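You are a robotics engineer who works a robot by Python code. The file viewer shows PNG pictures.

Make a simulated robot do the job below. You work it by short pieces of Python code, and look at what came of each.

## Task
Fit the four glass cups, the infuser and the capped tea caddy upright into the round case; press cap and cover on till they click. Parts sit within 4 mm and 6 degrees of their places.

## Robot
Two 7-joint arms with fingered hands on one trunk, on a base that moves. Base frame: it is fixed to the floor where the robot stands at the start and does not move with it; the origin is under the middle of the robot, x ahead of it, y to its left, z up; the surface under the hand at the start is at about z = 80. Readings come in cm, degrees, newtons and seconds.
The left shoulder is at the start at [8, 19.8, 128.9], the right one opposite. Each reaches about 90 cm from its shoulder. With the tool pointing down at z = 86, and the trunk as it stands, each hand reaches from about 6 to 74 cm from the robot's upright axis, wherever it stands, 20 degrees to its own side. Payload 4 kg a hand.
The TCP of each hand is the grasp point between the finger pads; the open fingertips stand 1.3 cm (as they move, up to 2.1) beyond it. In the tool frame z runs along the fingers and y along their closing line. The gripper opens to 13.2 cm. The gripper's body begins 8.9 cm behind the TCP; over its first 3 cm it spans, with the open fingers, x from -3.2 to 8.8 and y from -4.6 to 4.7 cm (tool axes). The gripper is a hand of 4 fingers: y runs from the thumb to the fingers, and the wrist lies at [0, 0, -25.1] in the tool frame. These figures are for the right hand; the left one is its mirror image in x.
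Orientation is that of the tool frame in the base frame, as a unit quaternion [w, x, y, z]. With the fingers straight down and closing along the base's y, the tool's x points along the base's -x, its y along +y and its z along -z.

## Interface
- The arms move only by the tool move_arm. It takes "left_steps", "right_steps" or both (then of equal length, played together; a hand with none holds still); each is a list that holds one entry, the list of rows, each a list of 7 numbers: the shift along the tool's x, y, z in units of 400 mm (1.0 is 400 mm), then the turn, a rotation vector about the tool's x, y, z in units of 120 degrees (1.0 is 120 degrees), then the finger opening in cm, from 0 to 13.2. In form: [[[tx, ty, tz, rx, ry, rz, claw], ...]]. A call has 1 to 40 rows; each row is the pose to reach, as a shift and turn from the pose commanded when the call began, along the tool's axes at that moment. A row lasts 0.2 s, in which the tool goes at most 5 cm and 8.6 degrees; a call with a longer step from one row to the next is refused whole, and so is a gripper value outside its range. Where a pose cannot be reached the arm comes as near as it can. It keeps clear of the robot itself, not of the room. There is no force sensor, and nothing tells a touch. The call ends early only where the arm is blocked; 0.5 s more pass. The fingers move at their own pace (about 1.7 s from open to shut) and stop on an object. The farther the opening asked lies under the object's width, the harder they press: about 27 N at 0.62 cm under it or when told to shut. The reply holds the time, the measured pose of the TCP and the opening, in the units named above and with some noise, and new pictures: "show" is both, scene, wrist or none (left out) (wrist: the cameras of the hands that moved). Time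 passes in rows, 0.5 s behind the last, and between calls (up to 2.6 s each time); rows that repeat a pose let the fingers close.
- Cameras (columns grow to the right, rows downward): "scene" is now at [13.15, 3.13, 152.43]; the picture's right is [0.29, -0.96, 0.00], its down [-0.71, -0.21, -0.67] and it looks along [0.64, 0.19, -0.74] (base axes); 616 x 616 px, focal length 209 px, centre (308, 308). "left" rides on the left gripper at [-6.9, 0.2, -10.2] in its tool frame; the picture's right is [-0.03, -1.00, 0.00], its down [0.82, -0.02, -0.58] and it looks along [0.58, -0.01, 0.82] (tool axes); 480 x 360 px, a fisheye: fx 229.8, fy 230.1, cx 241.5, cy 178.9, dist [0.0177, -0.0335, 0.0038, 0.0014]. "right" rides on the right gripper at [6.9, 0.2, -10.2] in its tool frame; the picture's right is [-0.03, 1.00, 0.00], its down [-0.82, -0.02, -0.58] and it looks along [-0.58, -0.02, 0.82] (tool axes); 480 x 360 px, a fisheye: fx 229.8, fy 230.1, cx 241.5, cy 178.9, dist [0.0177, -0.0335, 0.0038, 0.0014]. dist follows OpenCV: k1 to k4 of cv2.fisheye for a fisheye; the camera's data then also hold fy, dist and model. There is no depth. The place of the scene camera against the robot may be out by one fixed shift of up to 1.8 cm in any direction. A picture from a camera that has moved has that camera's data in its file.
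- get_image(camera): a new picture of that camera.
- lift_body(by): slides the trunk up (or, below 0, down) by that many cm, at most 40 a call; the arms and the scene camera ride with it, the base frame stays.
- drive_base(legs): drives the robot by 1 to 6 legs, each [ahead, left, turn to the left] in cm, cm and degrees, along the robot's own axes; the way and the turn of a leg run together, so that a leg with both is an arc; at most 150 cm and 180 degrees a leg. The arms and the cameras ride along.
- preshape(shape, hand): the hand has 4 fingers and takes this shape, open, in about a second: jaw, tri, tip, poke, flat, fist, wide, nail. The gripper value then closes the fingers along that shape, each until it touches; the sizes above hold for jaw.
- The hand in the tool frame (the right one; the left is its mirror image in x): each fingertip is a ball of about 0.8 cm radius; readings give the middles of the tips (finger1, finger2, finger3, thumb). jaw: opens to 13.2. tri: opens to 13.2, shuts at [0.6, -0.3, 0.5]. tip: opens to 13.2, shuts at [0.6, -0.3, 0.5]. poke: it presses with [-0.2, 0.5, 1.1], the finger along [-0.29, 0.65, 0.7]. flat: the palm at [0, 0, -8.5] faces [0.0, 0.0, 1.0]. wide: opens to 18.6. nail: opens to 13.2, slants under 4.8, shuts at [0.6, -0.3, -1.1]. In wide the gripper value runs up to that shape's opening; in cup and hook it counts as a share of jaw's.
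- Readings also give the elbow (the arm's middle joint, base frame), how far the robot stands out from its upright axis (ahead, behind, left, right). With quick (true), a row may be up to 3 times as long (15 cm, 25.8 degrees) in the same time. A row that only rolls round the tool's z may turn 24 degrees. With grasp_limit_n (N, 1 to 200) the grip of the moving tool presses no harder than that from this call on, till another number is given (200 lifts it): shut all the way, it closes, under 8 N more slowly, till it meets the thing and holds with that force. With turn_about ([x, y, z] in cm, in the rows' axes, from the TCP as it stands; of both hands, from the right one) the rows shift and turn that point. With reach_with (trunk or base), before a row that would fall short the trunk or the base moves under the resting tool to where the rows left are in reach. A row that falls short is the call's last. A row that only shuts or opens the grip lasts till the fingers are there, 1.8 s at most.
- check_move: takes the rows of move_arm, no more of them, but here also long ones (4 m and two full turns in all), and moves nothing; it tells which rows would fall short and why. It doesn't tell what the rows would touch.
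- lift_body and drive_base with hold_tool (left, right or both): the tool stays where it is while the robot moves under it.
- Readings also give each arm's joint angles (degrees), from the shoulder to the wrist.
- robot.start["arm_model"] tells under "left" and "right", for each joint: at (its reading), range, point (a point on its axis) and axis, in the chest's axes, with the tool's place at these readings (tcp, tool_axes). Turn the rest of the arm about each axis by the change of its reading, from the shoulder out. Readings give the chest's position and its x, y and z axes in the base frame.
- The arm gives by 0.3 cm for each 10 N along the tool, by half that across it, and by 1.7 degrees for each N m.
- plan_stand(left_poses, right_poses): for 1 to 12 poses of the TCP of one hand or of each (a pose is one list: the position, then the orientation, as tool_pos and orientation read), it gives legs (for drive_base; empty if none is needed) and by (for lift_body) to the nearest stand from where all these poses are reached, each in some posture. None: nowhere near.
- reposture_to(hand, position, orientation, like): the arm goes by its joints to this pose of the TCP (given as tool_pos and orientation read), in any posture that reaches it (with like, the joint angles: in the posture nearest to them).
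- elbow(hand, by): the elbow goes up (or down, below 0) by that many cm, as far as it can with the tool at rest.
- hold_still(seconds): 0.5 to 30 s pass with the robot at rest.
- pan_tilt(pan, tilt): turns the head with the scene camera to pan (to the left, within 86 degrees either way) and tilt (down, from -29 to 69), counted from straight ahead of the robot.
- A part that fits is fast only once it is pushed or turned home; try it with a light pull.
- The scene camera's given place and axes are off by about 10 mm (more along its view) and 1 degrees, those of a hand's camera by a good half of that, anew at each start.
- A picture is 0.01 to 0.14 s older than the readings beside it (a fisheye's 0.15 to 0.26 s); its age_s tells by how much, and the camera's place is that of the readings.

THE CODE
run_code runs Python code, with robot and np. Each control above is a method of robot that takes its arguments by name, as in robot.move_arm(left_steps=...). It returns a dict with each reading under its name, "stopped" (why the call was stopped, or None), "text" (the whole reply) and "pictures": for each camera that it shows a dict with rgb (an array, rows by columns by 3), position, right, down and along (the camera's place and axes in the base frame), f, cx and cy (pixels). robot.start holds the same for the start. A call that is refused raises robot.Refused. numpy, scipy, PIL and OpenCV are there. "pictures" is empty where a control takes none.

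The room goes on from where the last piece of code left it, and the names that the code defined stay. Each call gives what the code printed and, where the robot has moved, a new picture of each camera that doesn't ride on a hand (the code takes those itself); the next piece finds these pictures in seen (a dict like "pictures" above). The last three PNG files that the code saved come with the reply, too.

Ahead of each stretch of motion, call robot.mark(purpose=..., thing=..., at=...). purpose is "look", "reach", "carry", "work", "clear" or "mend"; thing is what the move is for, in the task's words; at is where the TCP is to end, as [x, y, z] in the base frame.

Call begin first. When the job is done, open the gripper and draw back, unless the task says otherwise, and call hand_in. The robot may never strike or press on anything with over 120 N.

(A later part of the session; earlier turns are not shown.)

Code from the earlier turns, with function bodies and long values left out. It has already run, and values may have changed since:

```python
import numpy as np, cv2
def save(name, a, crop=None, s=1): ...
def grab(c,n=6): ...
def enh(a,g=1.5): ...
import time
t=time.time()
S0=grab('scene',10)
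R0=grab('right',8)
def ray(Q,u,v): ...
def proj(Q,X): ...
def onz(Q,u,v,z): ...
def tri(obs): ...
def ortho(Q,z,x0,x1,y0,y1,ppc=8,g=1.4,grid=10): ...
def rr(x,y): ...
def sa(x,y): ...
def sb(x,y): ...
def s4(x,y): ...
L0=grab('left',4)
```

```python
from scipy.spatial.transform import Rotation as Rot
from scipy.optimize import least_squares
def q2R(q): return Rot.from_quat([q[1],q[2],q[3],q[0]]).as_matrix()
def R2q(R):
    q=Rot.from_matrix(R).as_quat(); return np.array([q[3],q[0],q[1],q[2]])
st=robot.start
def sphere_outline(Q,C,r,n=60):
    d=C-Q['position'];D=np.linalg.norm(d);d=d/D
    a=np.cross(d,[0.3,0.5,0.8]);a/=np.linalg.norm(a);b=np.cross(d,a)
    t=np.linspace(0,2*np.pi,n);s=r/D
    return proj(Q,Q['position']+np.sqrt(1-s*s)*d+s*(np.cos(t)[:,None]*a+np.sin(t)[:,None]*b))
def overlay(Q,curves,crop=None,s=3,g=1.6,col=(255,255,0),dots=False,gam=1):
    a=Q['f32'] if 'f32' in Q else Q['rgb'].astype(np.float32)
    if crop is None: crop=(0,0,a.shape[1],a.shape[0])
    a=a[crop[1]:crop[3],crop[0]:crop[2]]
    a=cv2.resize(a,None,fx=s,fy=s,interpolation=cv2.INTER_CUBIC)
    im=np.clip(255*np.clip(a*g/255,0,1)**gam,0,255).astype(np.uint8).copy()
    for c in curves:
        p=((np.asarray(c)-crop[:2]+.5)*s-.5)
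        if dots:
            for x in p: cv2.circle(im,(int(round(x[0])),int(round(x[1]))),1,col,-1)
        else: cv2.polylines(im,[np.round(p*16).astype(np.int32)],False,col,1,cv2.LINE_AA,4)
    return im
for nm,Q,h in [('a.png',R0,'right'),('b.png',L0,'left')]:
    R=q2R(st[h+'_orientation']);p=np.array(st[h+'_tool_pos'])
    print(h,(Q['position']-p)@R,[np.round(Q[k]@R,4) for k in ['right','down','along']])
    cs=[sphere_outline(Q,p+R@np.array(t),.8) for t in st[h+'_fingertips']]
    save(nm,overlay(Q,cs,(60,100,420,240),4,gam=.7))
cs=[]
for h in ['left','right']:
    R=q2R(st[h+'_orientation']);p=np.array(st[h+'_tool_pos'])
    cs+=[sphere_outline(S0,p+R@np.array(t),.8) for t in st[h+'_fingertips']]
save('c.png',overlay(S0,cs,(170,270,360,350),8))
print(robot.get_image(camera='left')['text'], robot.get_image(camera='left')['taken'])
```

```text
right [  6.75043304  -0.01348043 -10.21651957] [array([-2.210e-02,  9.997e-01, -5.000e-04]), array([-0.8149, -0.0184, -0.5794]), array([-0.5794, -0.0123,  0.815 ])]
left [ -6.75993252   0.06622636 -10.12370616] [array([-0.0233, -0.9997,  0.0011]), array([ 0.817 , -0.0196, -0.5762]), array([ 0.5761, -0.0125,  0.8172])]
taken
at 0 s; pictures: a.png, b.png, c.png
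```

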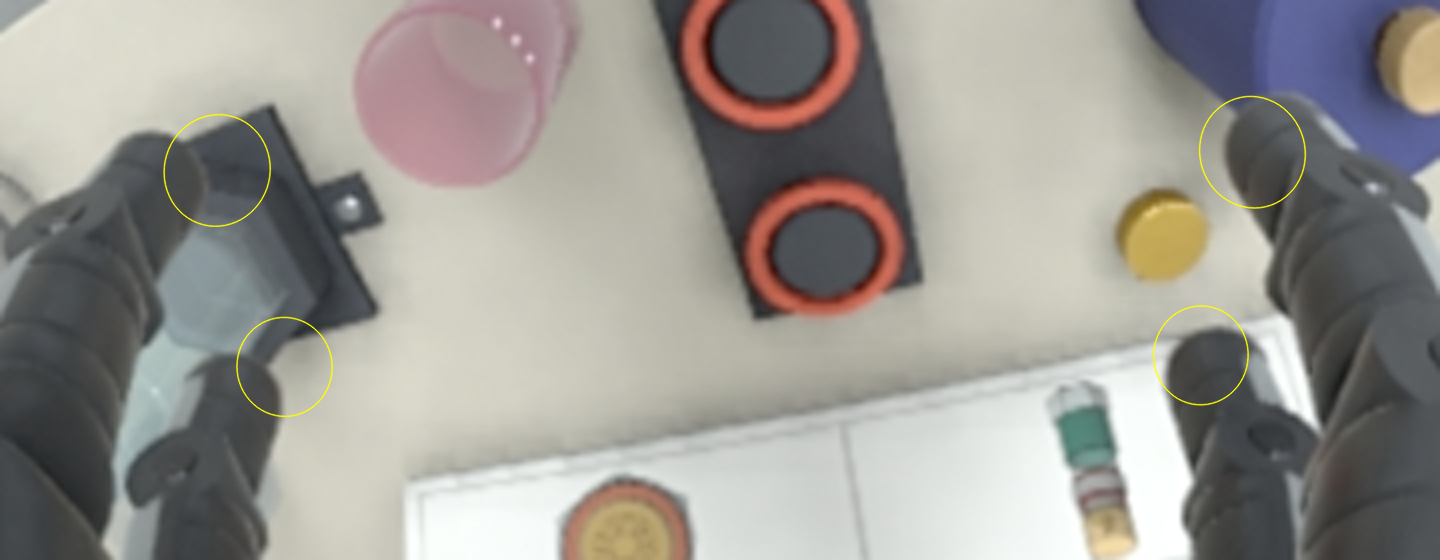

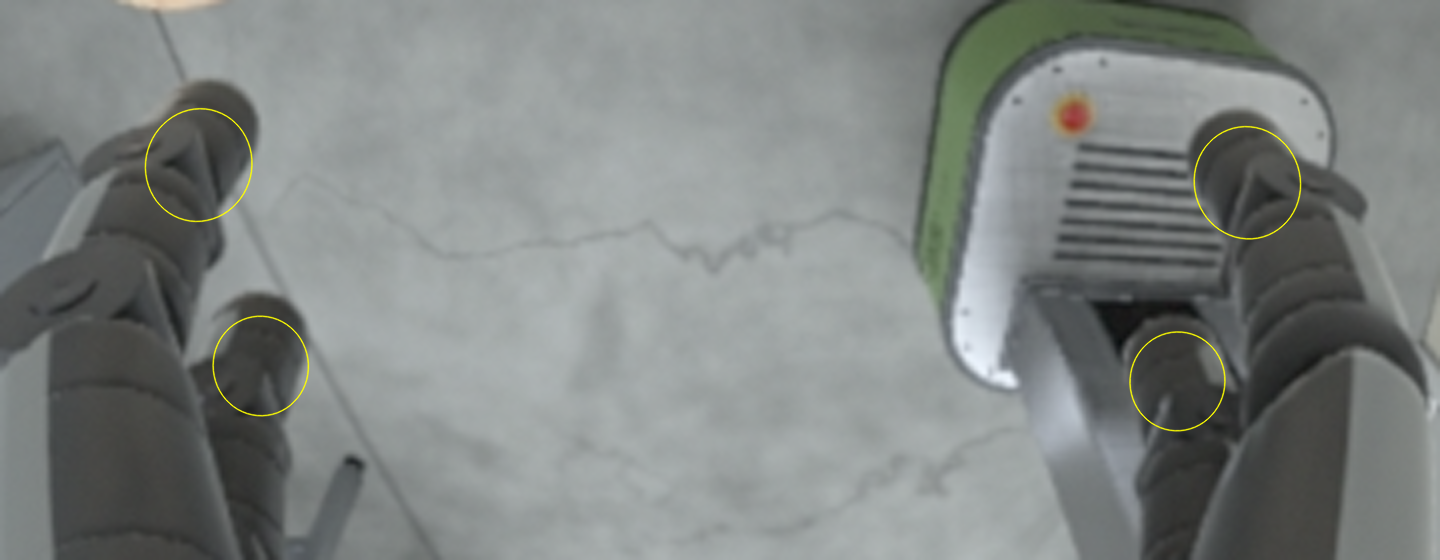

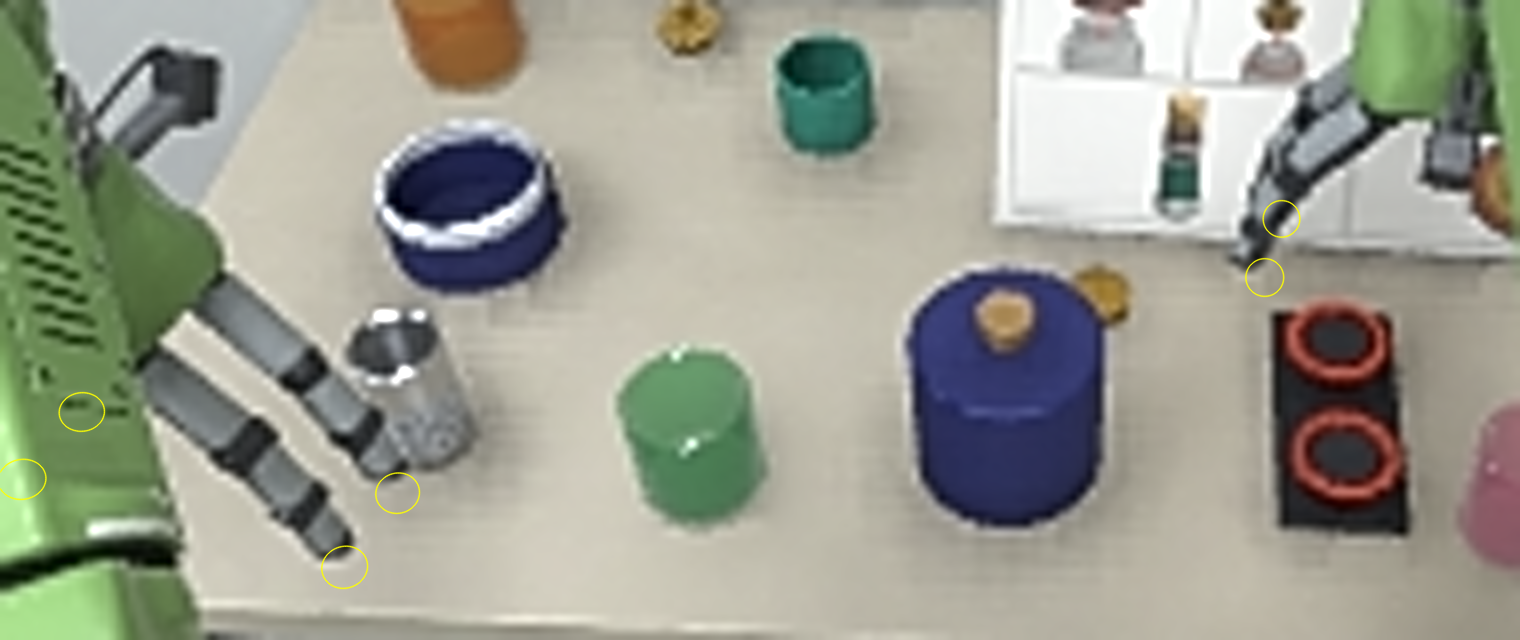

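```python
for i in range(3):
    Q=robot.get_image(camera='right')['pictures']['right']; print(Q['position'],Q['along'],Q['right'],Q['age_s'])
from scipy.ndimage import map_coordinates, gaussian_filter
def samp(img,pts):
    return np.stack([map_coordinates(img[...,c],[pts[...,1],pts[...,0]],order=3,mode='nearest') for c in range(img.shape[2])],-1)
def edge_search(img,pts,nrm,w=3,mode='any',vec=None):
    ts=np.arange(-w-.5,w+.51,.1)
    P=pts[:,None]+ts[None,:,None]*nrm[:,None]
    V=samp(img,P)
    G=V[:,10:]-V[:,:-10];tt=ts[5:-5]
    if mode=='any': g=np.linalg.norm(G,axis=-1)
    elif mode=='vec': g=G@np.asarray(vec,float)
    elif mode=='ridge': g=(2*V[:,5:-5]-V[:,10:]-V[:,:-10])@np.asarray(vec,float)
    i=g.argmax(1)
    ok=(i>0)&(i<len(tt)-1)
    return pts+tt[i][:,None]*nrm,g.max(1),ok
def fit_tip(Q,c,r,a0,a1):
    img=np.sqrt(Q['f32']);c=np.array(c,float)
    for it in range(3):
        a=np.radians(np.linspace(a0,a1,25));n=np.stack([np.cos(a),-np.sin(a)],1)
        e,g,ok=edge_search(Q['f32'],c+r*n,n,2.5 if it==0 else 1.5,'vec',[1,1,1])
        ok&=g>12
        f=least_squares(lambda x:np.linalg.norm(e[ok]-x,axis=1)-r,c,loss='soft_l1',f_scale=.3);c=f.x
    return e[ok]
def c4(x,y): return (60+(x+.5)/4-.5,100+(y+.5)/4-.5)
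tipsR=[(c4(150,187),13.5,(-30,110),(1.8,-7.4,.5)),(c4(232,405),12,(-20,120),(-1.8,-7.4,.5)),(c4(1281,150),13.5,(70,215),(1.8,7.4,.5)),(c4(1215,376),12,(60,200),(-1.8,7.4,.5))]
tipsL=[(c4(206,135),13.5,(-30,115),(-1.8,7.4,.5)),(c4(258,342),12,(-20,130),(1.8,7.4,.5)),(c4(1242,166),13.5,(60,215),(-1.8,-7.4,.5)),(c4(1172,363),12,(60,200),(1.8,-7.4,.5))]
TE={}
for nm,Q,h,tp in [('a.png',R0,'right',tipsR),('b.png',L0,'left',tipsL)]:
    TE[h]=[(fit_tip(Q,c,r,*a),np.array(X)) for c,r,a,X in tp]
    save(nm,overlay(Q,[e for e,X in TE[h]],(60,100,420,240),4,gam=.7,dots=True))
CAM0={}
def orth(M):
    U,s,Vt=np.linalg.svd(M);return U@Vt
for h,Q in [('right',R0),('left',L0)]:
    R=q2R(st[h+'_orientation']);p=np.array(st[h+'_tool_pos'])
    CAM0[h]=((Q['position']-p)@R,orth(np.array([Q[k]@R for k in ['right','down','along']])))
INTR={k:R0[k] for k in ['f','fy','cx','cy','dist']}
def camtool(h,x):
    p,M=CAM0[h];M=M@Rot.from_rotvec(np.radians(x[3:6])).as_matrix().T
    return dict(INTR,position=p+x[:3],right=M[0],down=M[1],along=M[2])
def tipres(h,x,TEh,r=.8):
    Q=camtool(h,x);out=[]
    for e,X in TEh:
        d=ray(Q,e[:,0],e[:,1]);v=X-Q['position'];D=np.linalg.norm(v)
        out.append((np.arccos(d@v/D)-np.arcsin(r/D))*230)
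    return np.concatenate(out)
CX={}
for h in ['right','left']:
    f=least_squares(lambda x:np.r_[tipres(h,x,TE[h],x[6])/1.0,x[:3]/.6,x[3:6]/.6,(x[6]-.8)/.05],np.r_[np.zeros(6),.8],loss='soft_l1')
    CX[h]=f.x[:6];print(h,np.round(f.x,3),np.std(tipres(h,f.x,TE[h],f.x[6])))
```

```text
[ 56.81   3.23 111.51] [ 0.5777 -0.0135 -0.8162] [2.410e-02 9.997e-01 5.000e-04] 0.184
[ 56.81   3.23 111.51] [ 0.5777 -0.0135 -0.8162] [2.410e-02 9.997e-01 5.000e-04] 0.184
[ 56.81   3.23 111.51] [ 0.5777 -0.0135 -0.8162] [2.410e-02 9.997e-01 5.000e-04] 0.184
right [-0.684  1.257  0.227  5.972  1.364 -0.307  0.827] 2.8538227808468783
left [ 0.431 -0.178 -0.352 -0.765 -1.079 -0.154  0.781] 0.3796989499293999
at 0 s; pictures: a.png, b.png
```

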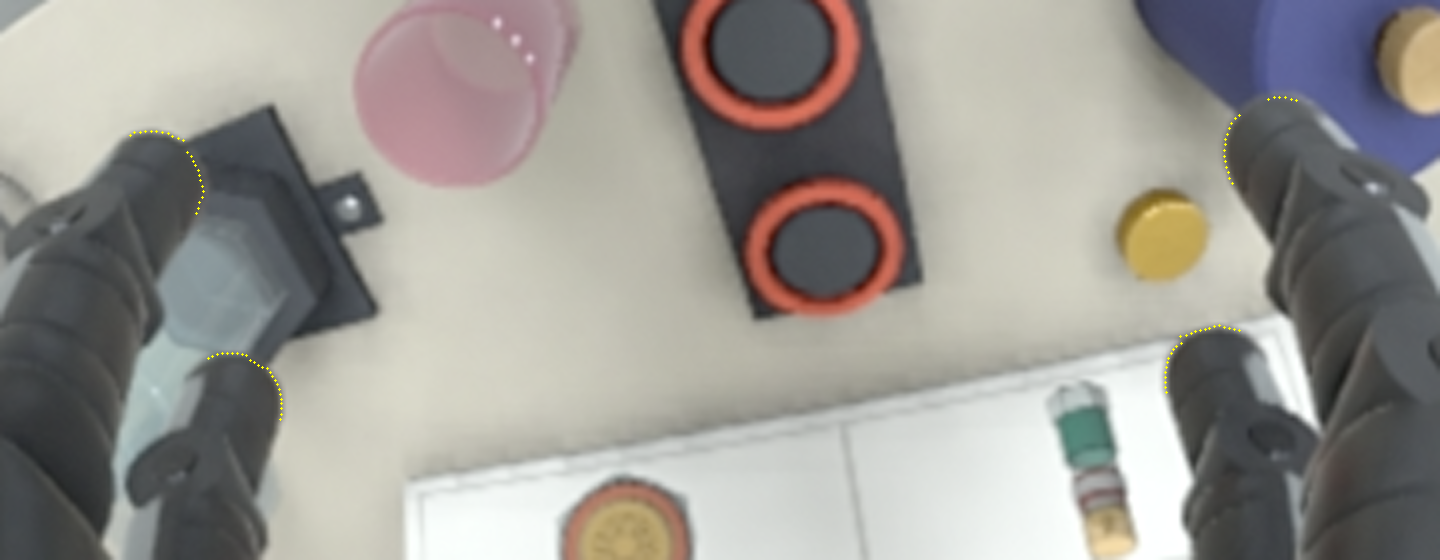

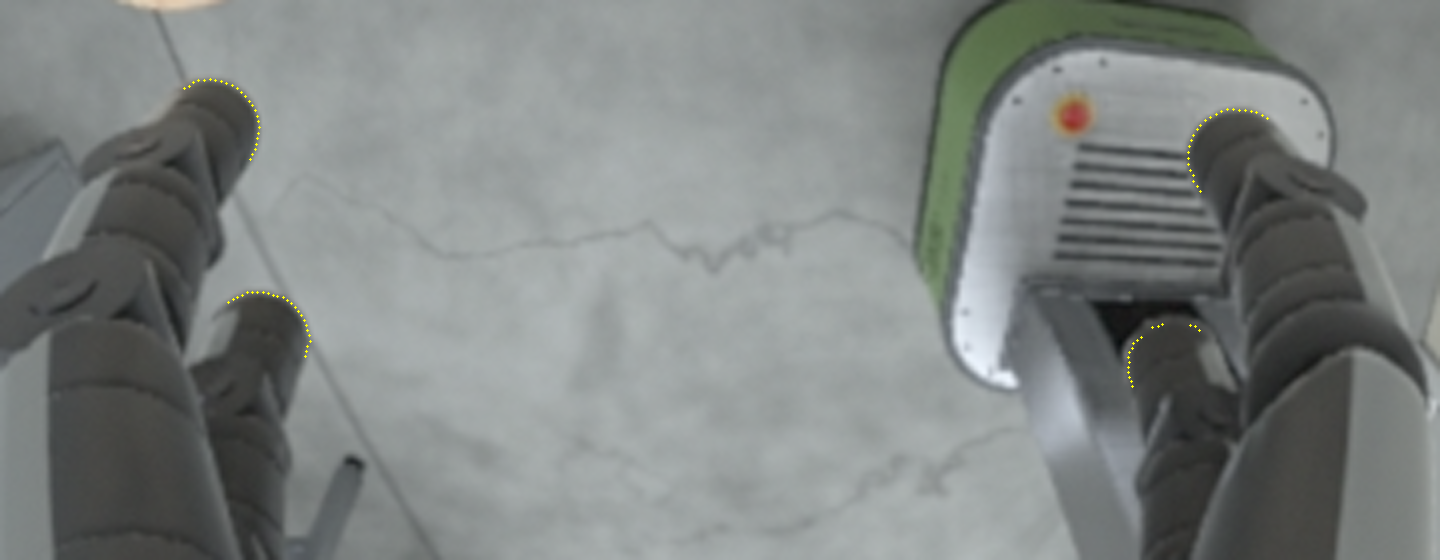

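```python
for h,tp in [('right',tipsR),('left',tipsL)]:
    f=least_squares(lambda x:np.r_[np.concatenate([proj(camtool(h,x),X)-c for c,r,a,X in tp]),x[:3]/.6,x[3:6]/.6],np.zeros(6))
    print(h,np.round(f.x,3),np.round(f.fun,1))
    f=least_squares(lambda x:np.r_[tipres(h,x,TE[h],x[6])/2.0,x[:3]/.6,x[3:6]/.6,(x[6]-.8)/.05],np.r_[f.x,.8])
    CX[h]=f.x[:6];print(h,np.round(f.x,3),np.std(tipres(h,f.x,TE[h],f.x[6])))
def handcam(h,p,R,Q,x=None):
    C=camtool(h,CX[h] if x is None else x);o=dict(Q)
    o['position']=p+R@C['position']
    for k in ['right','down','along']: o[k]=R@C[k]
    return o
R0c=handcam('right',np.array(st['right_tool_pos']),q2R(st['right_orientation']),R0)
L0c=handcam('left',np.array(st['left_tool_pos']),q2R(st['left_orientation']),L0)
def scam(Q,x):
    M=np.array([Q['right'],Q['down'],Q['along']]);o=dict(Q)
    o['position']=Q['position']+x[:3]@M
    M2=Rot.from_rotvec(np.radians(x[3:6])).as_matrix().T@M
    o['right'],o['down'],o['along']=M2
    return o
def s8(x,y): return (170+(x+.5)/8-.5,270+(y+.5)/8-.5)
pairs=[(rr(188,734),sa(1007,590),None),(rr(386,598),sa(1128,562),None),(rr(627,848),s8(1278,530),.0),(rr(779,806),s8(1408,533),.0),(rr(683,746),s8(1345,455),None),(rr(641,593),s8(1337,341),None),(rr(979,193),sb(528,165),None),(rr(1424,612),s4(1222,598),0),(rr(304,546),s8(998,222),None)]
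Rl=q2R(st['left_orientation']);pl=np.array(st['left_tool_pos']);Rr=q2R(st['right_orientation']);pr=np.array(st['right_tool_pos'])
tipobs=[(pl+Rl@[1.8,-7.4,.5],s8(330,538)),(pl+Rl@[-1.8,-7.4,.5],s8(385,458)),(pr+Rr@[1.8,7.4,.5],s8(1248,247))]
def res(x):
    S=scam(S0,x[:6]);Rc=handcam('right',pr,Rr,R0,CX['right']+x[6:12]);o=[x[:3]/1.3,x[3:6]/1.,x[9:12]/.5,tipres('right',CX['right']+x[6:12],TE['right'],.79)/2]
    for X,uv in tipobs:o.append((proj(S,X)-uv)/.7)
    for i,(a,b,z) in enumerate(pairs):
        X=x[13+3*i:16+3*i];o+=[(proj(Rc,X)-a)/.7,(proj(S,X)-b)/.4]
        if z is not None:o.append([(X[2]-x[12])/.2])
    return np.concatenate(o)
x0=np.r_[np.zeros(12),80,np.concatenate([tri([(R0c,*a),(S0,*b)])[0] for a,b,z in pairs])]
f=least_squares(res,x0,loss='soft_l1');print(np.round(f.x[:13],2));print(np.round(f.x[13:].reshape(-1,3),1));print(np.round(f.fun[-46:],1))
SX=f.x[:6];S0c=scam(S0,SX);ZT=f.x[12];CX['right']=CX['right']+f.x[6:12];R0c=handcam('right',pr,Rr,R0)
save('a.png',ortho(S0c,ZT,30,125,-65,85))
save('b.png',ortho(R0c,ZT,30,125,-65,85))
```

```text
right [-0.542  0.316  1.119 -0.401  0.342  0.452] [ 0.2  0.7 -0.4 -1.1 -0.   0.9  0.2 -0.7 -0.9  0.5  1.9 -0.7  0.6  0.8]
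right [-0.49   0.349  1.213 -0.284  0.179  0.359  0.798] 0.4909777778787698
left [ 0.215  0.031 -0.208 -0.028  0.034 -0.405] [-0.4  0.4  0.4 -0.3 -0.3 -0.2  0.4  0.2  0.4  0.1 -0.3 -0.   0.1 -0.7]
left [ 0.294 -0.057 -0.258 -0.374 -0.359 -0.3    0.788] 0.4720045040953544
[-5.200e-01 -9.000e-02 -6.400e-01 -1.020e+00  9.800e-01 -4.400e-01
 -2.000e-02 -7.000e-02 -2.000e-02 -2.600e-01  1.000e-01 -8.000e-02
  7.958e+01]
[[ 63.1  22.2  91.2]
 [ 74.6  20.5  81.3]
 [ 62.6   7.4  79.6]
 [ 64.3   0.7  79.6]
 [ 66.6   4.8  81.8]
 [ 74.5   6.8  81.5]
 [102.2 -16.8  89.2]
 [ 69.8 -53.5  79.6]
 [ 79.4  28.5  79.6]]
[ 0.1  0.1 -1.1 -0.4  0.3 -0.3  0.4  0.2  0.2  0.1  0.6 -0.1 -0.2 -0.1
 -0.3 -0.3 -0.1 -0.5 -0.3 -0.   0.2 -0.   0.4  0.1  0.   0.1  0.   0.1
  0.  -0.1 -0.  -0.1 -0.1  0.2  0.3  0.2  0.4  0.2 -0.4  0.2 -0.4  0.
  0.   0.1  0.   0.1]
at 0 s; pictures: a.png, b.png
```

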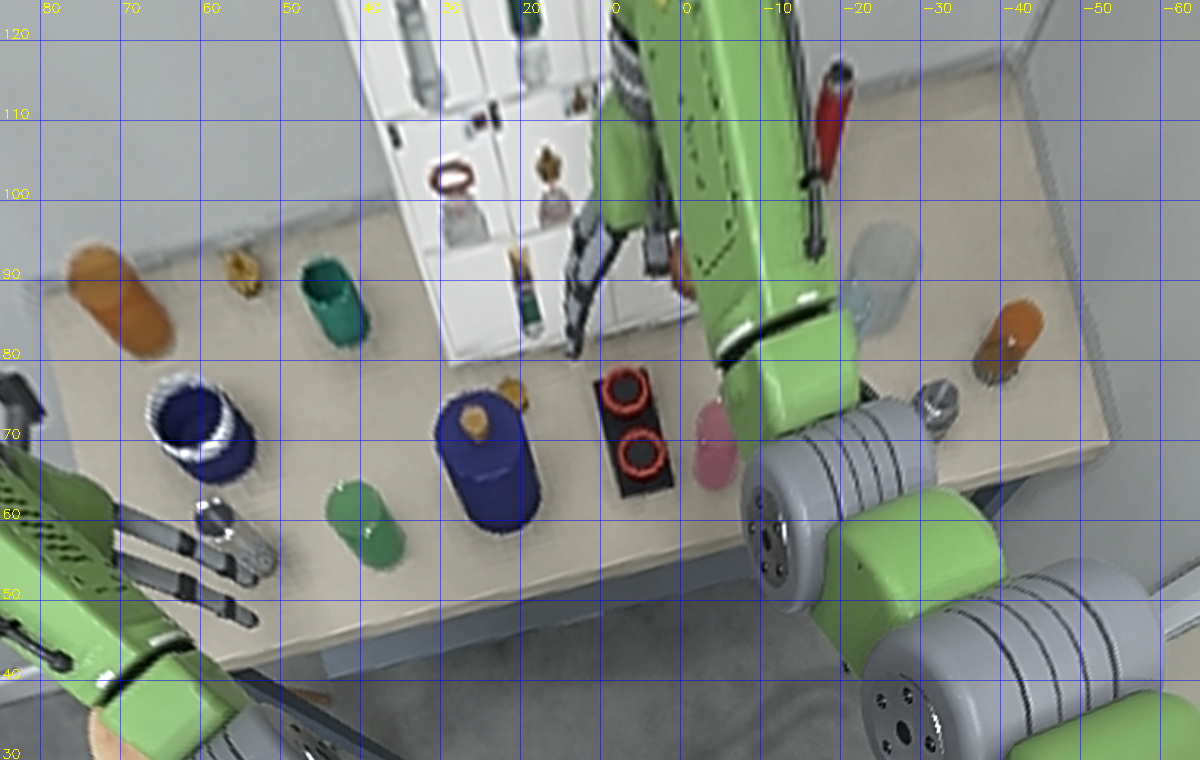

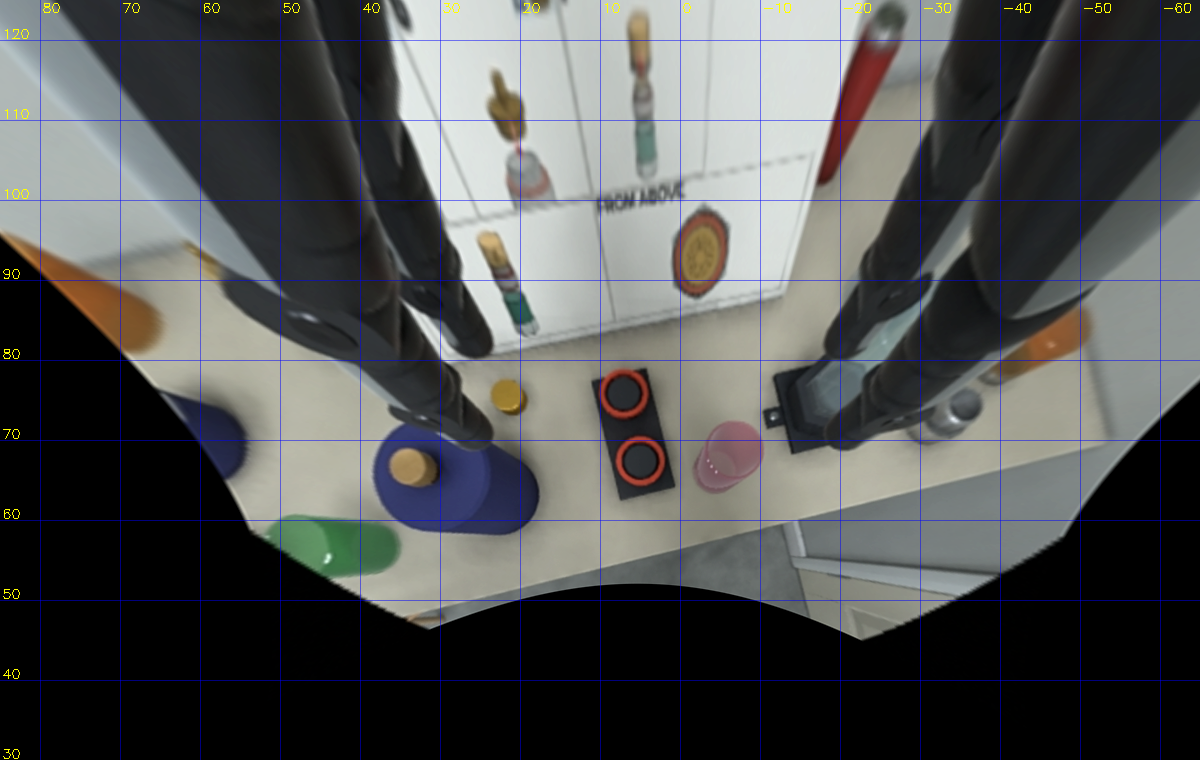

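```python
def circ(c,r,n=72,a0=0,a1=360,ax=None):
    t=np.radians(np.linspace(a0,a1,n))
    P=np.stack([r*np.cos(t),r*np.sin(t),0*t],1)
    if ax is not None: P=P@ax.T
    return np.asarray(c,float)+P
def cyl_sil(Q,x,y,z0,z1,r0,r1=None,n=40,ns=16):
    # silhouette of an upright cylinder seen from above: far arc of top, near arc of bottom, two sides
    if r1 is None:r1=r0
    d=Q['position'][:2]-[x,y];D=np.linalg.norm(d);a=np.degrees(np.arctan2(d[1],d[0]));b=np.degrees(np.arccos(min(r0/D,.999)))
    bot=circ([x,y,z0],r0,n,a-b,a+b);top=circ([x,y,z1],r1,n,a+b,a+360-b)
    s=np.linspace(0,1,ns+2)[1:-1,None]
    return np.vstack([bot,bot[-1]+s*(top[0]-bot[-1]),top,top[-1]+s*(bot[0]-top[-1])])
def normals(p):
    t=np.gradient(p,axis=0);t/=np.maximum(np.linalg.norm(t,axis=1,keepdims=True),1e-9)
    return np.stack([t[:,1],-t[:,0]],1)
def fit_curves(items,x0,ws=(2,1.5,1,1),gmin=8,prior=None,fs=.3,verbose=False):
    # items: (Q, fn(x)->3D points, options)
    x=np.array(x0,float)
    for w in ws:
        data=[]
        for it in items:
            Q,fn=it[:2];o=it[2] if len(it)>2 else {}
            p=proj(Q,fn(x));n=normals(p)
            e,g,ok=edge_search(o.get('img',Q['f32']),p,n,w*o.get('ws',1),o.get('mode','any'),o.get('vec'))
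            ok&=(g>o.get('gmin',gmin))&(p[:,0]>2)&(p[:,1]>2)&(p[:,0]<Q['f32'].shape[1]-3)&(p[:,1]<Q['f32'].shape[0]-3)
            if 'mask' in o: ok&=o['mask'](p)
            data.append((Q,fn,e,n,ok))
        def res(x):
            r=[(((proj(Q,fn(x))-e)*n).sum(1))[ok] for Q,fn,e,n,ok in data]
            if prior is not None:r.append(prior(x))
            return np.concatenate(r)
        f=least_squares(res,x,loss='cauchy',f_scale=fs);x=f.x
    if verbose: print('n',[int(d[4].sum()) for d in data],'mad',np.round(np.median(np.abs(f.fun)),3))
    return x,[d[2][d[4]] for d in data]
OB={'case':[69.8,58.3,4.5,5.2],'orange':[83.8,66.8,6,3.5],'infuser':[55.5,52.7,8.5,2.2],'green':[57,37.5,6.8,3.1],'cover':[63.2,22.2,9.5,5],'cap':[74.7,20.5,1.4,1.8],'pink':[66,-4.3,7.5,2.6],'blue':[87,-23.5,5.3,4],'caddy':[102.5,-17,9.6,1.6]}
cs=[];cr=[]
for k,v in OB.items():
    items=[(S0c,lambda x:cyl_sil(S0c,x[0],x[1],ZT,ZT+x[2],x[3]))]
    if k in['cover','cap','pink','caddy']: items.append((R0c,lambda x:cyl_sil(R0c,x[0],x[1],ZT,ZT+x[2],x[3]),{'ws':2}))
    x,e=fit_curves(items,v,gmin=6,prior=lambda x:(x-v)*.3)
    print(k,np.round(x,2));OB[k]=x
    cs.append(proj(S0c,cyl_sil(S0c,x[0],x[1],ZT,ZT+x[2],x[3])));cr.append(proj(R0c,cyl_sil(R0c,x[0],x[1],ZT,ZT+x[2],x[3])))
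save('a.png',overlay(S0c,cs,(195,250,325,350),10,1.4))
save('b.png',overlay(S0c,cs,(345,255,475,355),10,1.4))
save('c.png',overlay(R0c,cr,None,3,1.4))
```

```text
case [69.34 57.92  3.22  4.93]
orange [83.44 66.61  6.58  3.54]
infuser [55.01 52.22  7.59  2.1 ]
green [57.07 37.51  6.46  3.25]
cover [63.14 22.43  9.69  4.93]
cap [74.98 20.99  1.23  1.88]
pink [66.13 -4.35  7.19  2.81]
blue [ 86.79 -23.62   5.66   4.12]
caddy [101.87 -16.9    9.66   1.55]
at 0 s; pictures: a.png, b.png, c.png
```

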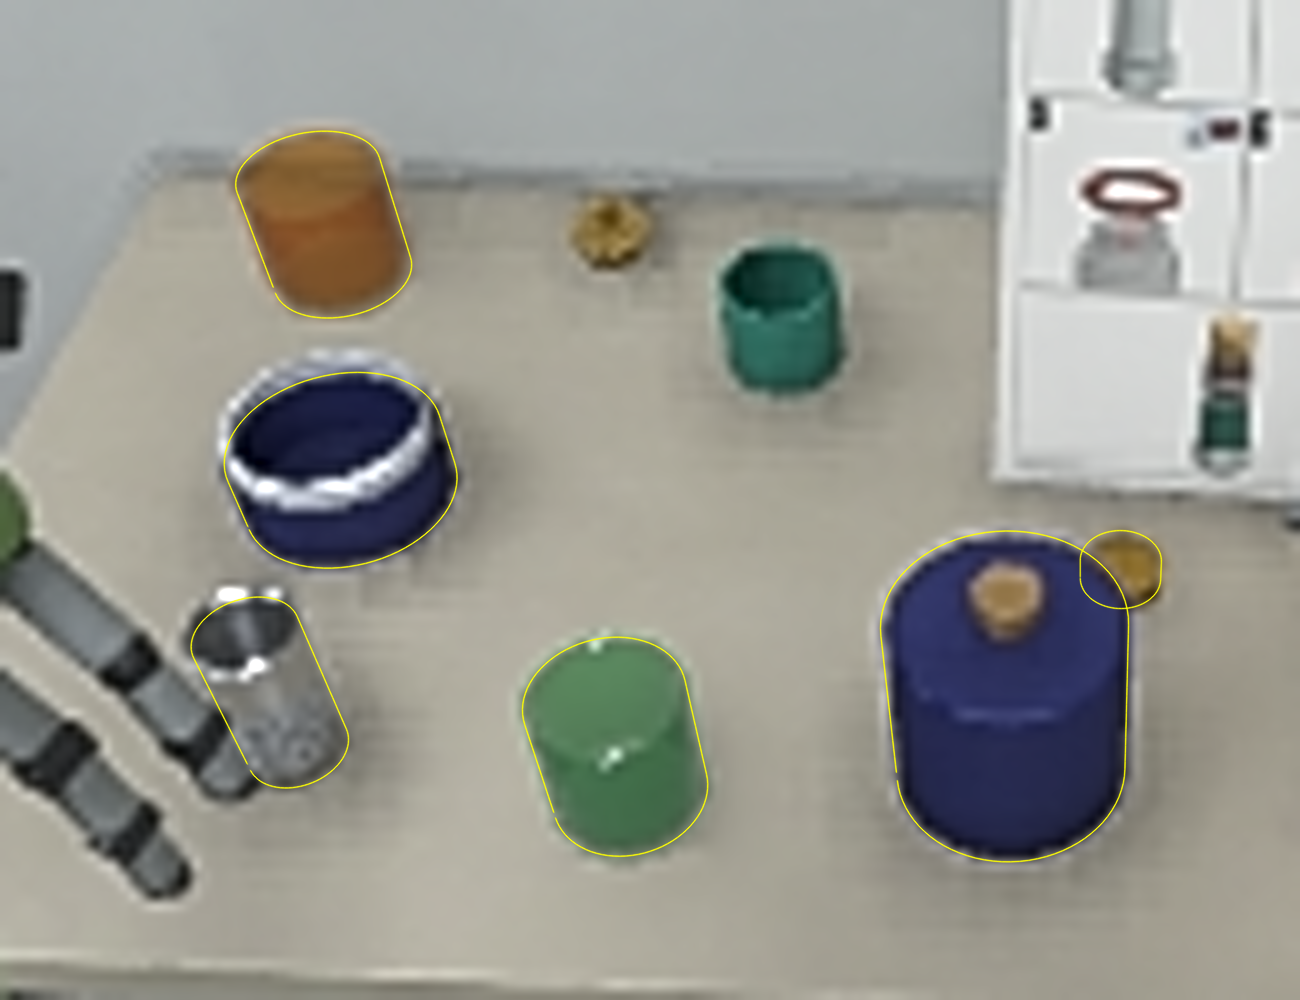

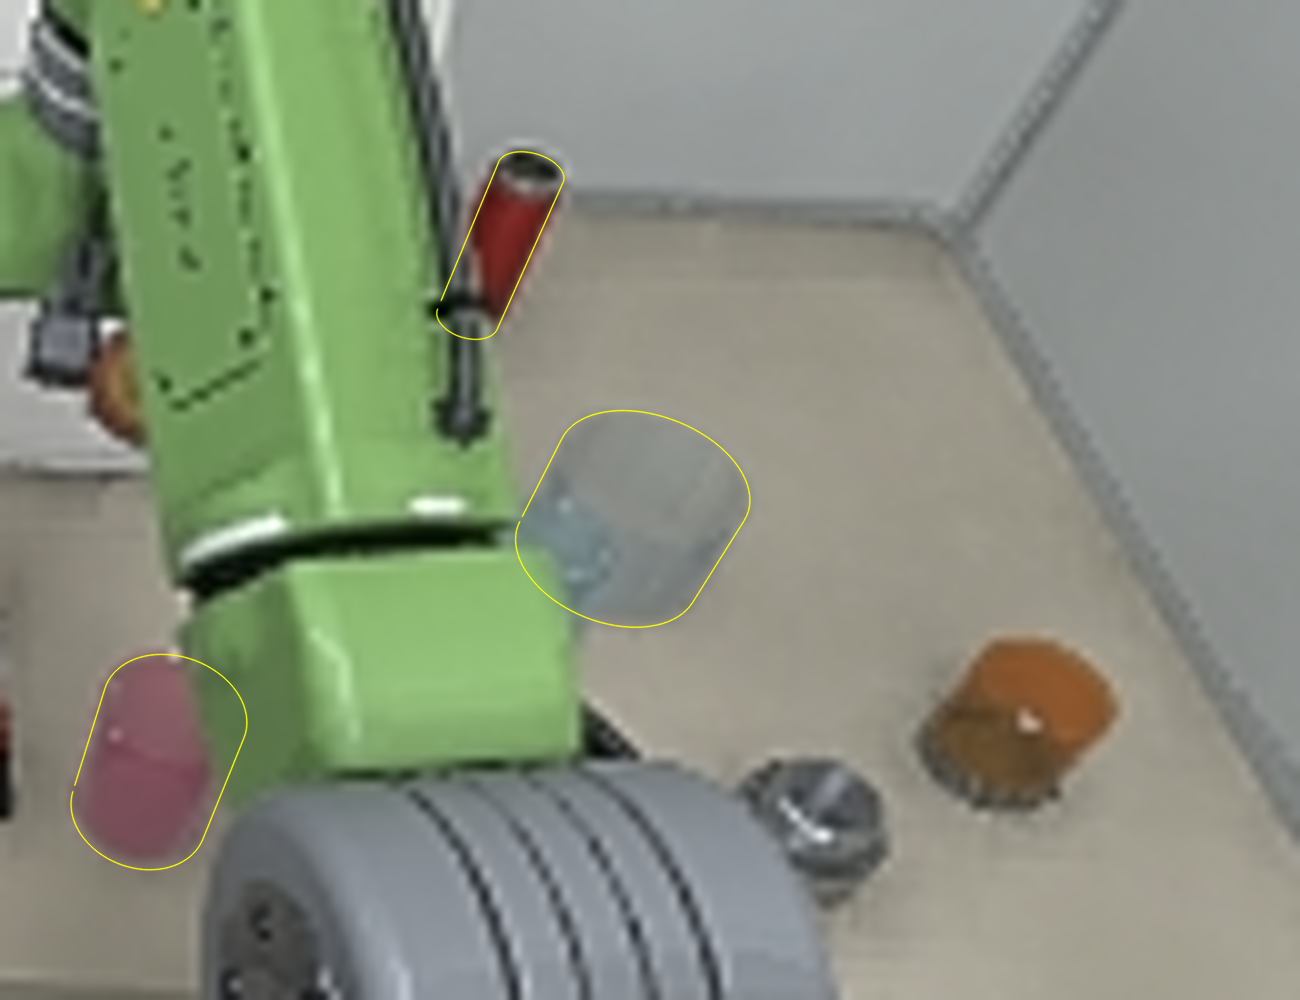

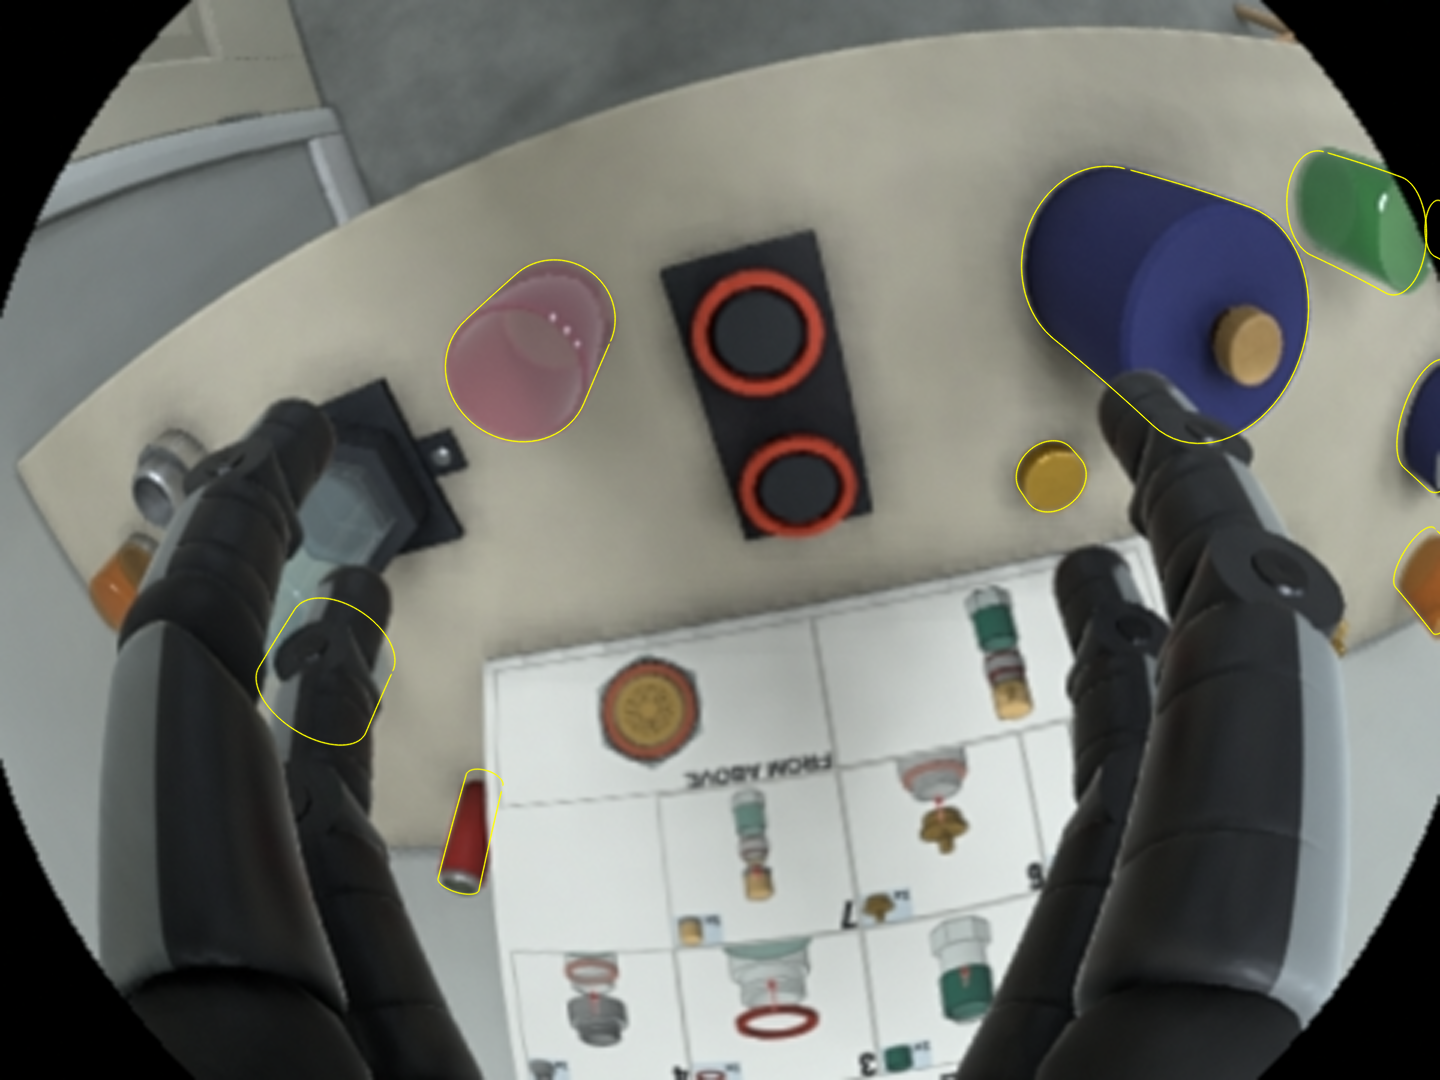

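```python
TH=np.radians(14.4);U=np.array([np.cos(TH),np.sin(TH),0]);W=np.array([-np.sin(TH),np.cos(TH),0]);Z=np.array([0,0,1.])
def uw(X): X=np.asarray(X,float);return np.stack([X[...,:3]@U,X[...,:3]@W,X[...,2]],-1)
def xy(u,w,z): return u*U+w*W+z*Z
for k,v in OB.items(): print(k,np.round(uw([v[0],v[1],ZT+v[2]]),1))
def onplane(Q,u,v,n,c):
    d=ray(Q,u,v);t=(c-Q['position']@n)/(d@n);return Q['position']+t*d
br=onz(R0c,*rr(957,418),ZT);print('poster BR',uw(br));bl=onz(S0c,*s8(998,222),ZT);print('BL',uw(bl))
print('TR',uw(onplane(S0c,*s4(852,112),W,br@W)),'TL',uw(onplane(S0c,*s4(469,88),W,bl@W)))
print('bottle base',uw(onz(R0c,*rr(1090,580),ZT+1)),'top',[uw(onz(S0c,*sb(575,520),z)).round(1) for z in (90,93,96)])
print('back edge',uw(onz(S0c,*s4(1040,268),ZT)),uw(onz(S0c,*s4(125,232),ZT)))
def Rdown(yaw):
    return Rot.from_euler('z',yaw,degrees=True).as_matrix()@np.diag([-1.,1,-1])
def pose(X,yaw): return list(map(float,np.r_[X,R2q(Rdown(yaw))]))
print(robot.plan_stand(left_poses=[pose([101.9,-16.9,88],170)],right_poses=[pose([86.8,-23.6,85],14)]))
print(robot.check_move(right_steps=[[[.3,-.3,0,0,0,0,13.2]]]))
save('a.png',enh(S0['rgb'],1.4),(280,200,460,360),7)
```

```text
case [81.6 38.9 82.8]
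orange [97.4 43.8 86.2]
infuser [66.3 36.9 87.2]
green [64.6 22.1 86. ]
cover [66.7  6.  89.3]
cap [77.8  1.7 80.8]
pink [ 63.  -20.7  86.8]
blue [ 78.2 -44.5  85.2]
caddy [ 94.5 -41.7  89.2]
poster BR [ 82.11677019 -34.6030867   79.57728746]
BL [84.04381127  7.89569225 79.57728746]
TR [ 96.94736801 -34.6030867  105.62027329] TL [109.09295043   7.89569225 100.222401  ]
bottle base [ 68.01734238 -35.71636336  80.57728746] top [array([ 71. , -37.4,  90. ]), array([ 68.2, -35.6,  93. ]), array([ 65.4, -33.8,  96. ])]
back edge [103.7788422  -70.27659405  79.57728746] [104.56339503  55.78262046  79.57728746]
{'stopped': None, 'text': 'legs: [[45.0, -30.0, 0.0]]\nby: 0.0', 'legs': [[45.0, -30.0, 0.0]], 'by': 0.0, 'pictures': {}}
{'stopped': None, 'text': 'every row is in reach\nright fingertips at the last pose, as now bent (base frame): [[49.5, -1.6, 101.0], [53.1, -1.6, 101.0], [53.1, -16.4, 101.0], [49.5, -16.4, 101.0]]', 'every row is in reach': '', 'right fingertips at the last pose, as now bent (base frame)': [[49.5, -1.6, 101.0], [53.1, -1.6, 101.0], [53.1, -16.4, 101.0], [49.5, -16.4, 101.0]], 'pictures': {}}
at 0 s; pictures: scene, a.png
```

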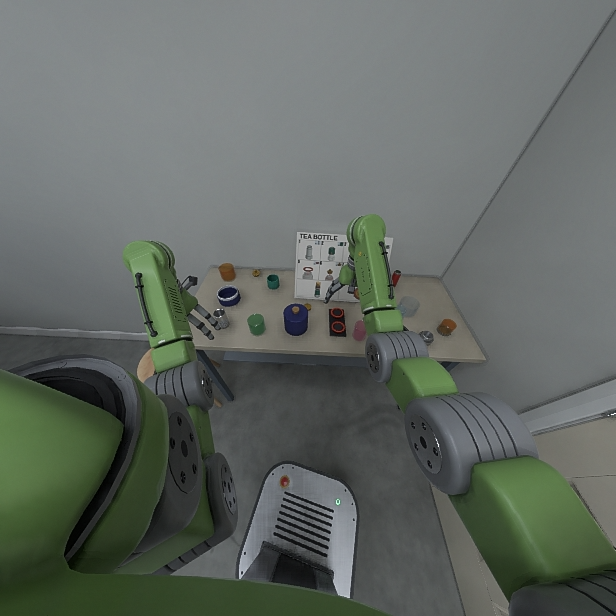

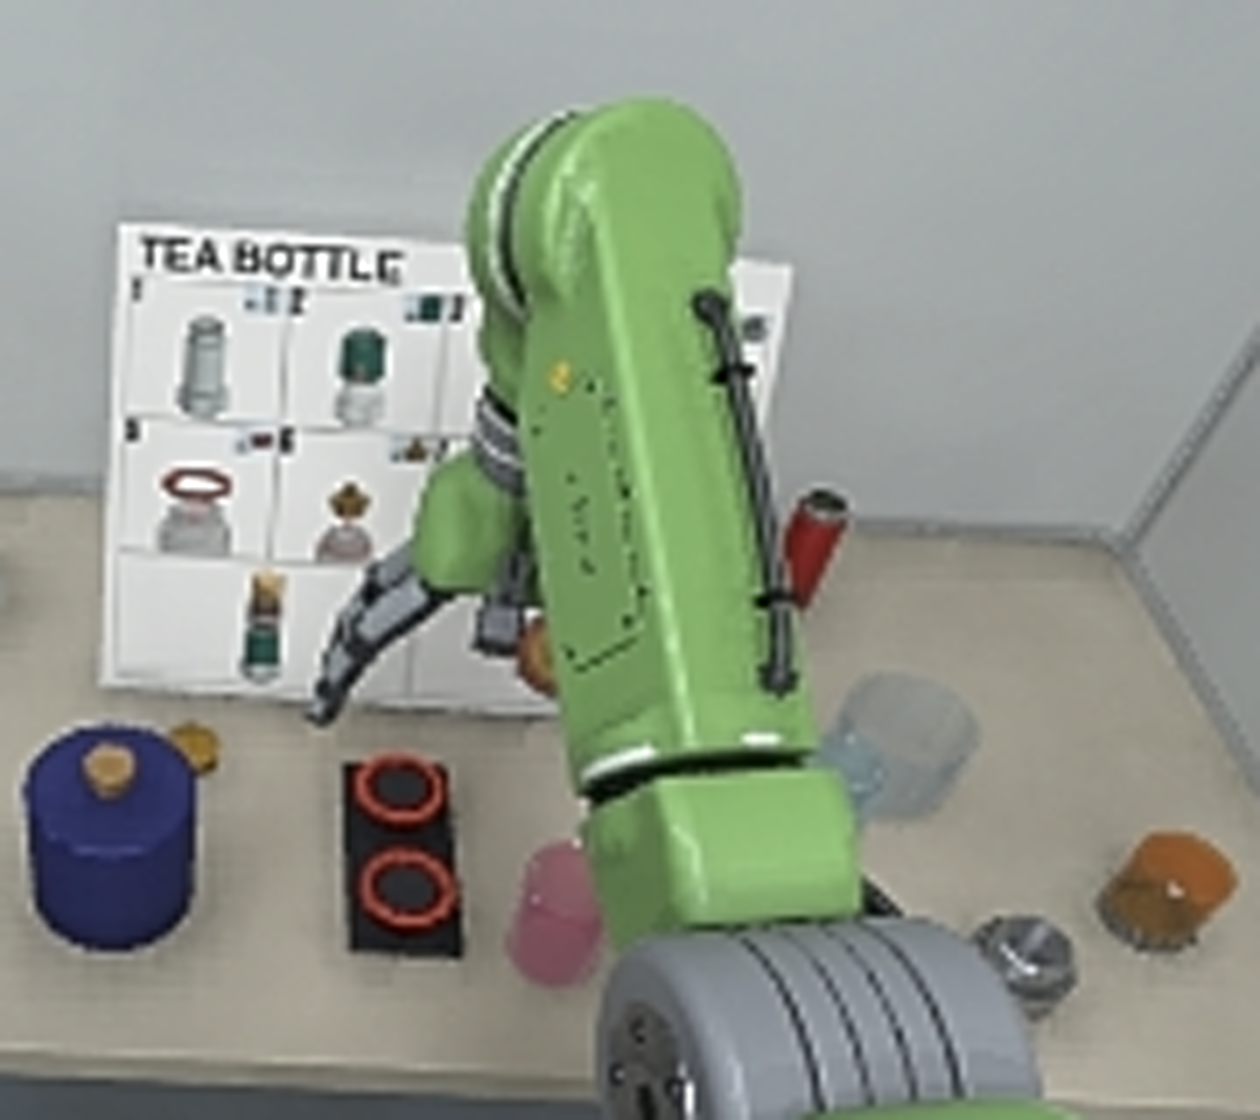

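```python
e=(bl-br)/np.linalg.norm(bl-br);nn=np.cross(e,Z)
f=least_squares(lambda x:np.r_[proj(S0c,br+x[0]*nn+x[1]*Z)-s4(852,112),proj(S0c,bl+x[0]*nn+x[1]*Z)-s4(469,88)],[15,25]);print(f.x,f.fun,uw(br+f.x[0]*nn+f.x[1]*Z),uw(bl+f.x[0]*nn+f.x[1]*Z))
AM=robot.start['arm_model']
def fk(h,q):
    m=AM[h];R=np.eye(3);t=np.zeros(3);pts=[]
    for i in range(7):
        a=np.array(m['axis'][i]);p=np.array(m['point'][i]);pts.append(R@p+t)
        Ri=Rot.from_rotvec(a/np.linalg.norm(a)*np.radians(q[i]-m['at'][i])).as_matrix()
        t=t+R@(p-Ri@p);R=R@Ri
    return R@np.array(m['tcp'])+t,R@np.array(m['tool_axes']).T,np.array(pts)
def ik(h,p,R,q0):
    lo,hi=np.array(AM[h]['range']).T
    def r(q):
        a,B,_=fk(h,q);return np.r_[a-p,Rot.from_matrix(B@R.T).as_rotvec()*30,(q-q0)*.002]
    f=least_squares(r,np.clip(q0,lo+.01,hi-.01),bounds=(lo,hi));return f.x,np.linalg.norm(f.fun[:6])
def test(h,stand,T,yaw,zc=128.9,q0=None):
    # stand (u,w,heading rel. table), T (u,w,z), yaw rel. table
    Rz=Rot.from_euler('z',stand[2],degrees=True).as_matrix()
    p=Rz.T@(np.array(T,float)-[stand[0]+.5,stand[1],zc]);R=Rdown(yaw-stand[2])
    if q0 is None:q0=np.array(AM[h]['at'])
    q,err=ik(h,p,R,q0);pts=fk(h,q)[2]@Rz.T+[stand[0],stand[1],zc]
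    print(h,T,'err %.1f'%err,np.round(q),'j3',np.round(pts[2]),'elbow',np.round(pts[3]))
    return q
A=(38,-30,0);B=(35,32,15)
test('right',A,(78.2,-44.5,85),0);test('right',A,(78.2,-44.5,103),0)
test('left',A,(94.5,-41.7,88.5),-100);test('left',A,(94.5,-41.7,100),-100);test('left',A,(80,-35,104),-100)
for T in [(81.6,38.9,85),(81.6,38.9,103),(97.4,43.8,85.5),(97.4,43.8,96),(64.6,22.1,85.5),(64.6,22.1,100),(63,-20.7,86),(63,-20.7,100),(66.3,36.9,87),(77.8,1.7,80.5),(66.7,6,90),(66.7,6,104)]: test('right',B,T,20)
test('left',B,(81.6,38.9,90),-110)
```

```text
[16.66419276 25.13602302] [ 0.08487794 -0.24557387  0.19895809  0.27003791] [ 98.76385829 -35.35792304 104.71331047] [100.69089937   7.14085592 104.71331047]
right (78.2, -44.5, 85) err 0.0 [-10. -20.  42.  96. 106. 164.  25.] j3 [ 40. -51. 113.] elbow [ 49. -49.  99.]
right (78.2, -44.5, 103) err 5.8 [-10. -46.  95.  77. 106. 164.  25.] j3 [ 34. -52. 117.] elbow [ 49. -49. 109.]
left (94.5, -41.7, 88.5) err 0.0 [-33.  36.  35.  27. 139. 121. 162.] j3 [ 54. -16. 115.] elbow [ 68. -25. 113.]
left (94.5, -41.7, 100) err 0.0 [-33.  39.  46.  25. 124. 142. 147.] j3 [ 55. -16. 116.] elbow [ 69. -25. 118.]
left (80, -35, 104) err 2.9 [-36.  -7.  95.  32. 106. 164. 132.] j3 [ 44.  -9. 112.] elbow [ 58. -19. 115.]
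right (81.6, 38.9, 85) err 1.0 [-21.  29. -26. 116. 106. 164.  31.] j3 [ 54.  20. 114.] elbow [58. 22. 98.]
right (81.6, 38.9, 103) err 13.8 [-21.  32. -26. 130. 106. 164.  31.] j3 [ 55.  20. 115.] elbow [59. 23. 98.]
right (97.4, 43.8, 85.5) err 0.0 [-16.  55. -18.  65. 135. 127.  55.] j3 [ 59.  22. 119.] elbow [ 71.  28. 108.]
right (97.4, 43.8, 96) err 0.0 [-16.  59. -16.  74. 109. 160.  30.] j3 [ 60.  22. 120.] elbow [ 72.  29. 110.]
right (64.6, 22.1, 85.5) err 0.0 [ -9. -43.  34. 127. 106. 164.  20.] j3 [ 37.  10. 117.] elbow [38. 10. 99.]
right (64.6, 22.1, 100) err 6.2 [ -9. -66.  68. 123. 106. 164.  20.] j3 [ 34.   8. 122.] elbow [ 38.  10. 105.]
right (63, -20.7, 86) err 0.0 [ 82.  -9.  43.  84. 108. 161. -69.] j3 [ 47.  17. 112.] elbow [ 51.   6. 100.]
right (63, -20.7, 100) err 2.0 [ 82. -24.  95.  49. 105. 164. -72.] j3 [ 45.  21. 114.] elbow [ 52.   5. 111.]
right (66.3, 36.9, 87) err 0.0 [-36. -35.  57.  96. 106. 164.  46.] j3 [ 41.   7. 115.] elbow [ 48.  15. 101.]
right (77.8, 1.7, 80.5) err 0.0 [ 39.  11. -22. 127. 111. 158. -23.] j3 [ 50.  13. 112.] elbow [51. 13. 95.]
right (66.7, 6, 90) err 0.0 [ 40. -58.  67. 109. 105. 164. -30.] j3 [ 35.  21. 120.] elbow [ 40.  18. 104.]
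right (66.7, 6, 104) err 8.3 [ 40. -66.  86. 108. 105. 164. -30.] j3 [ 34.  21. 122.] elbow [ 42.  17. 107.]
left (81.6, 38.9, 90) err 0.0 [-33.  -4.  72.  39. 128. 138. 126.] j3 [ 36.  53. 112.] elbow [ 52.  48. 109.]
at 0 s; pictures: none, as the robot has not moved
```

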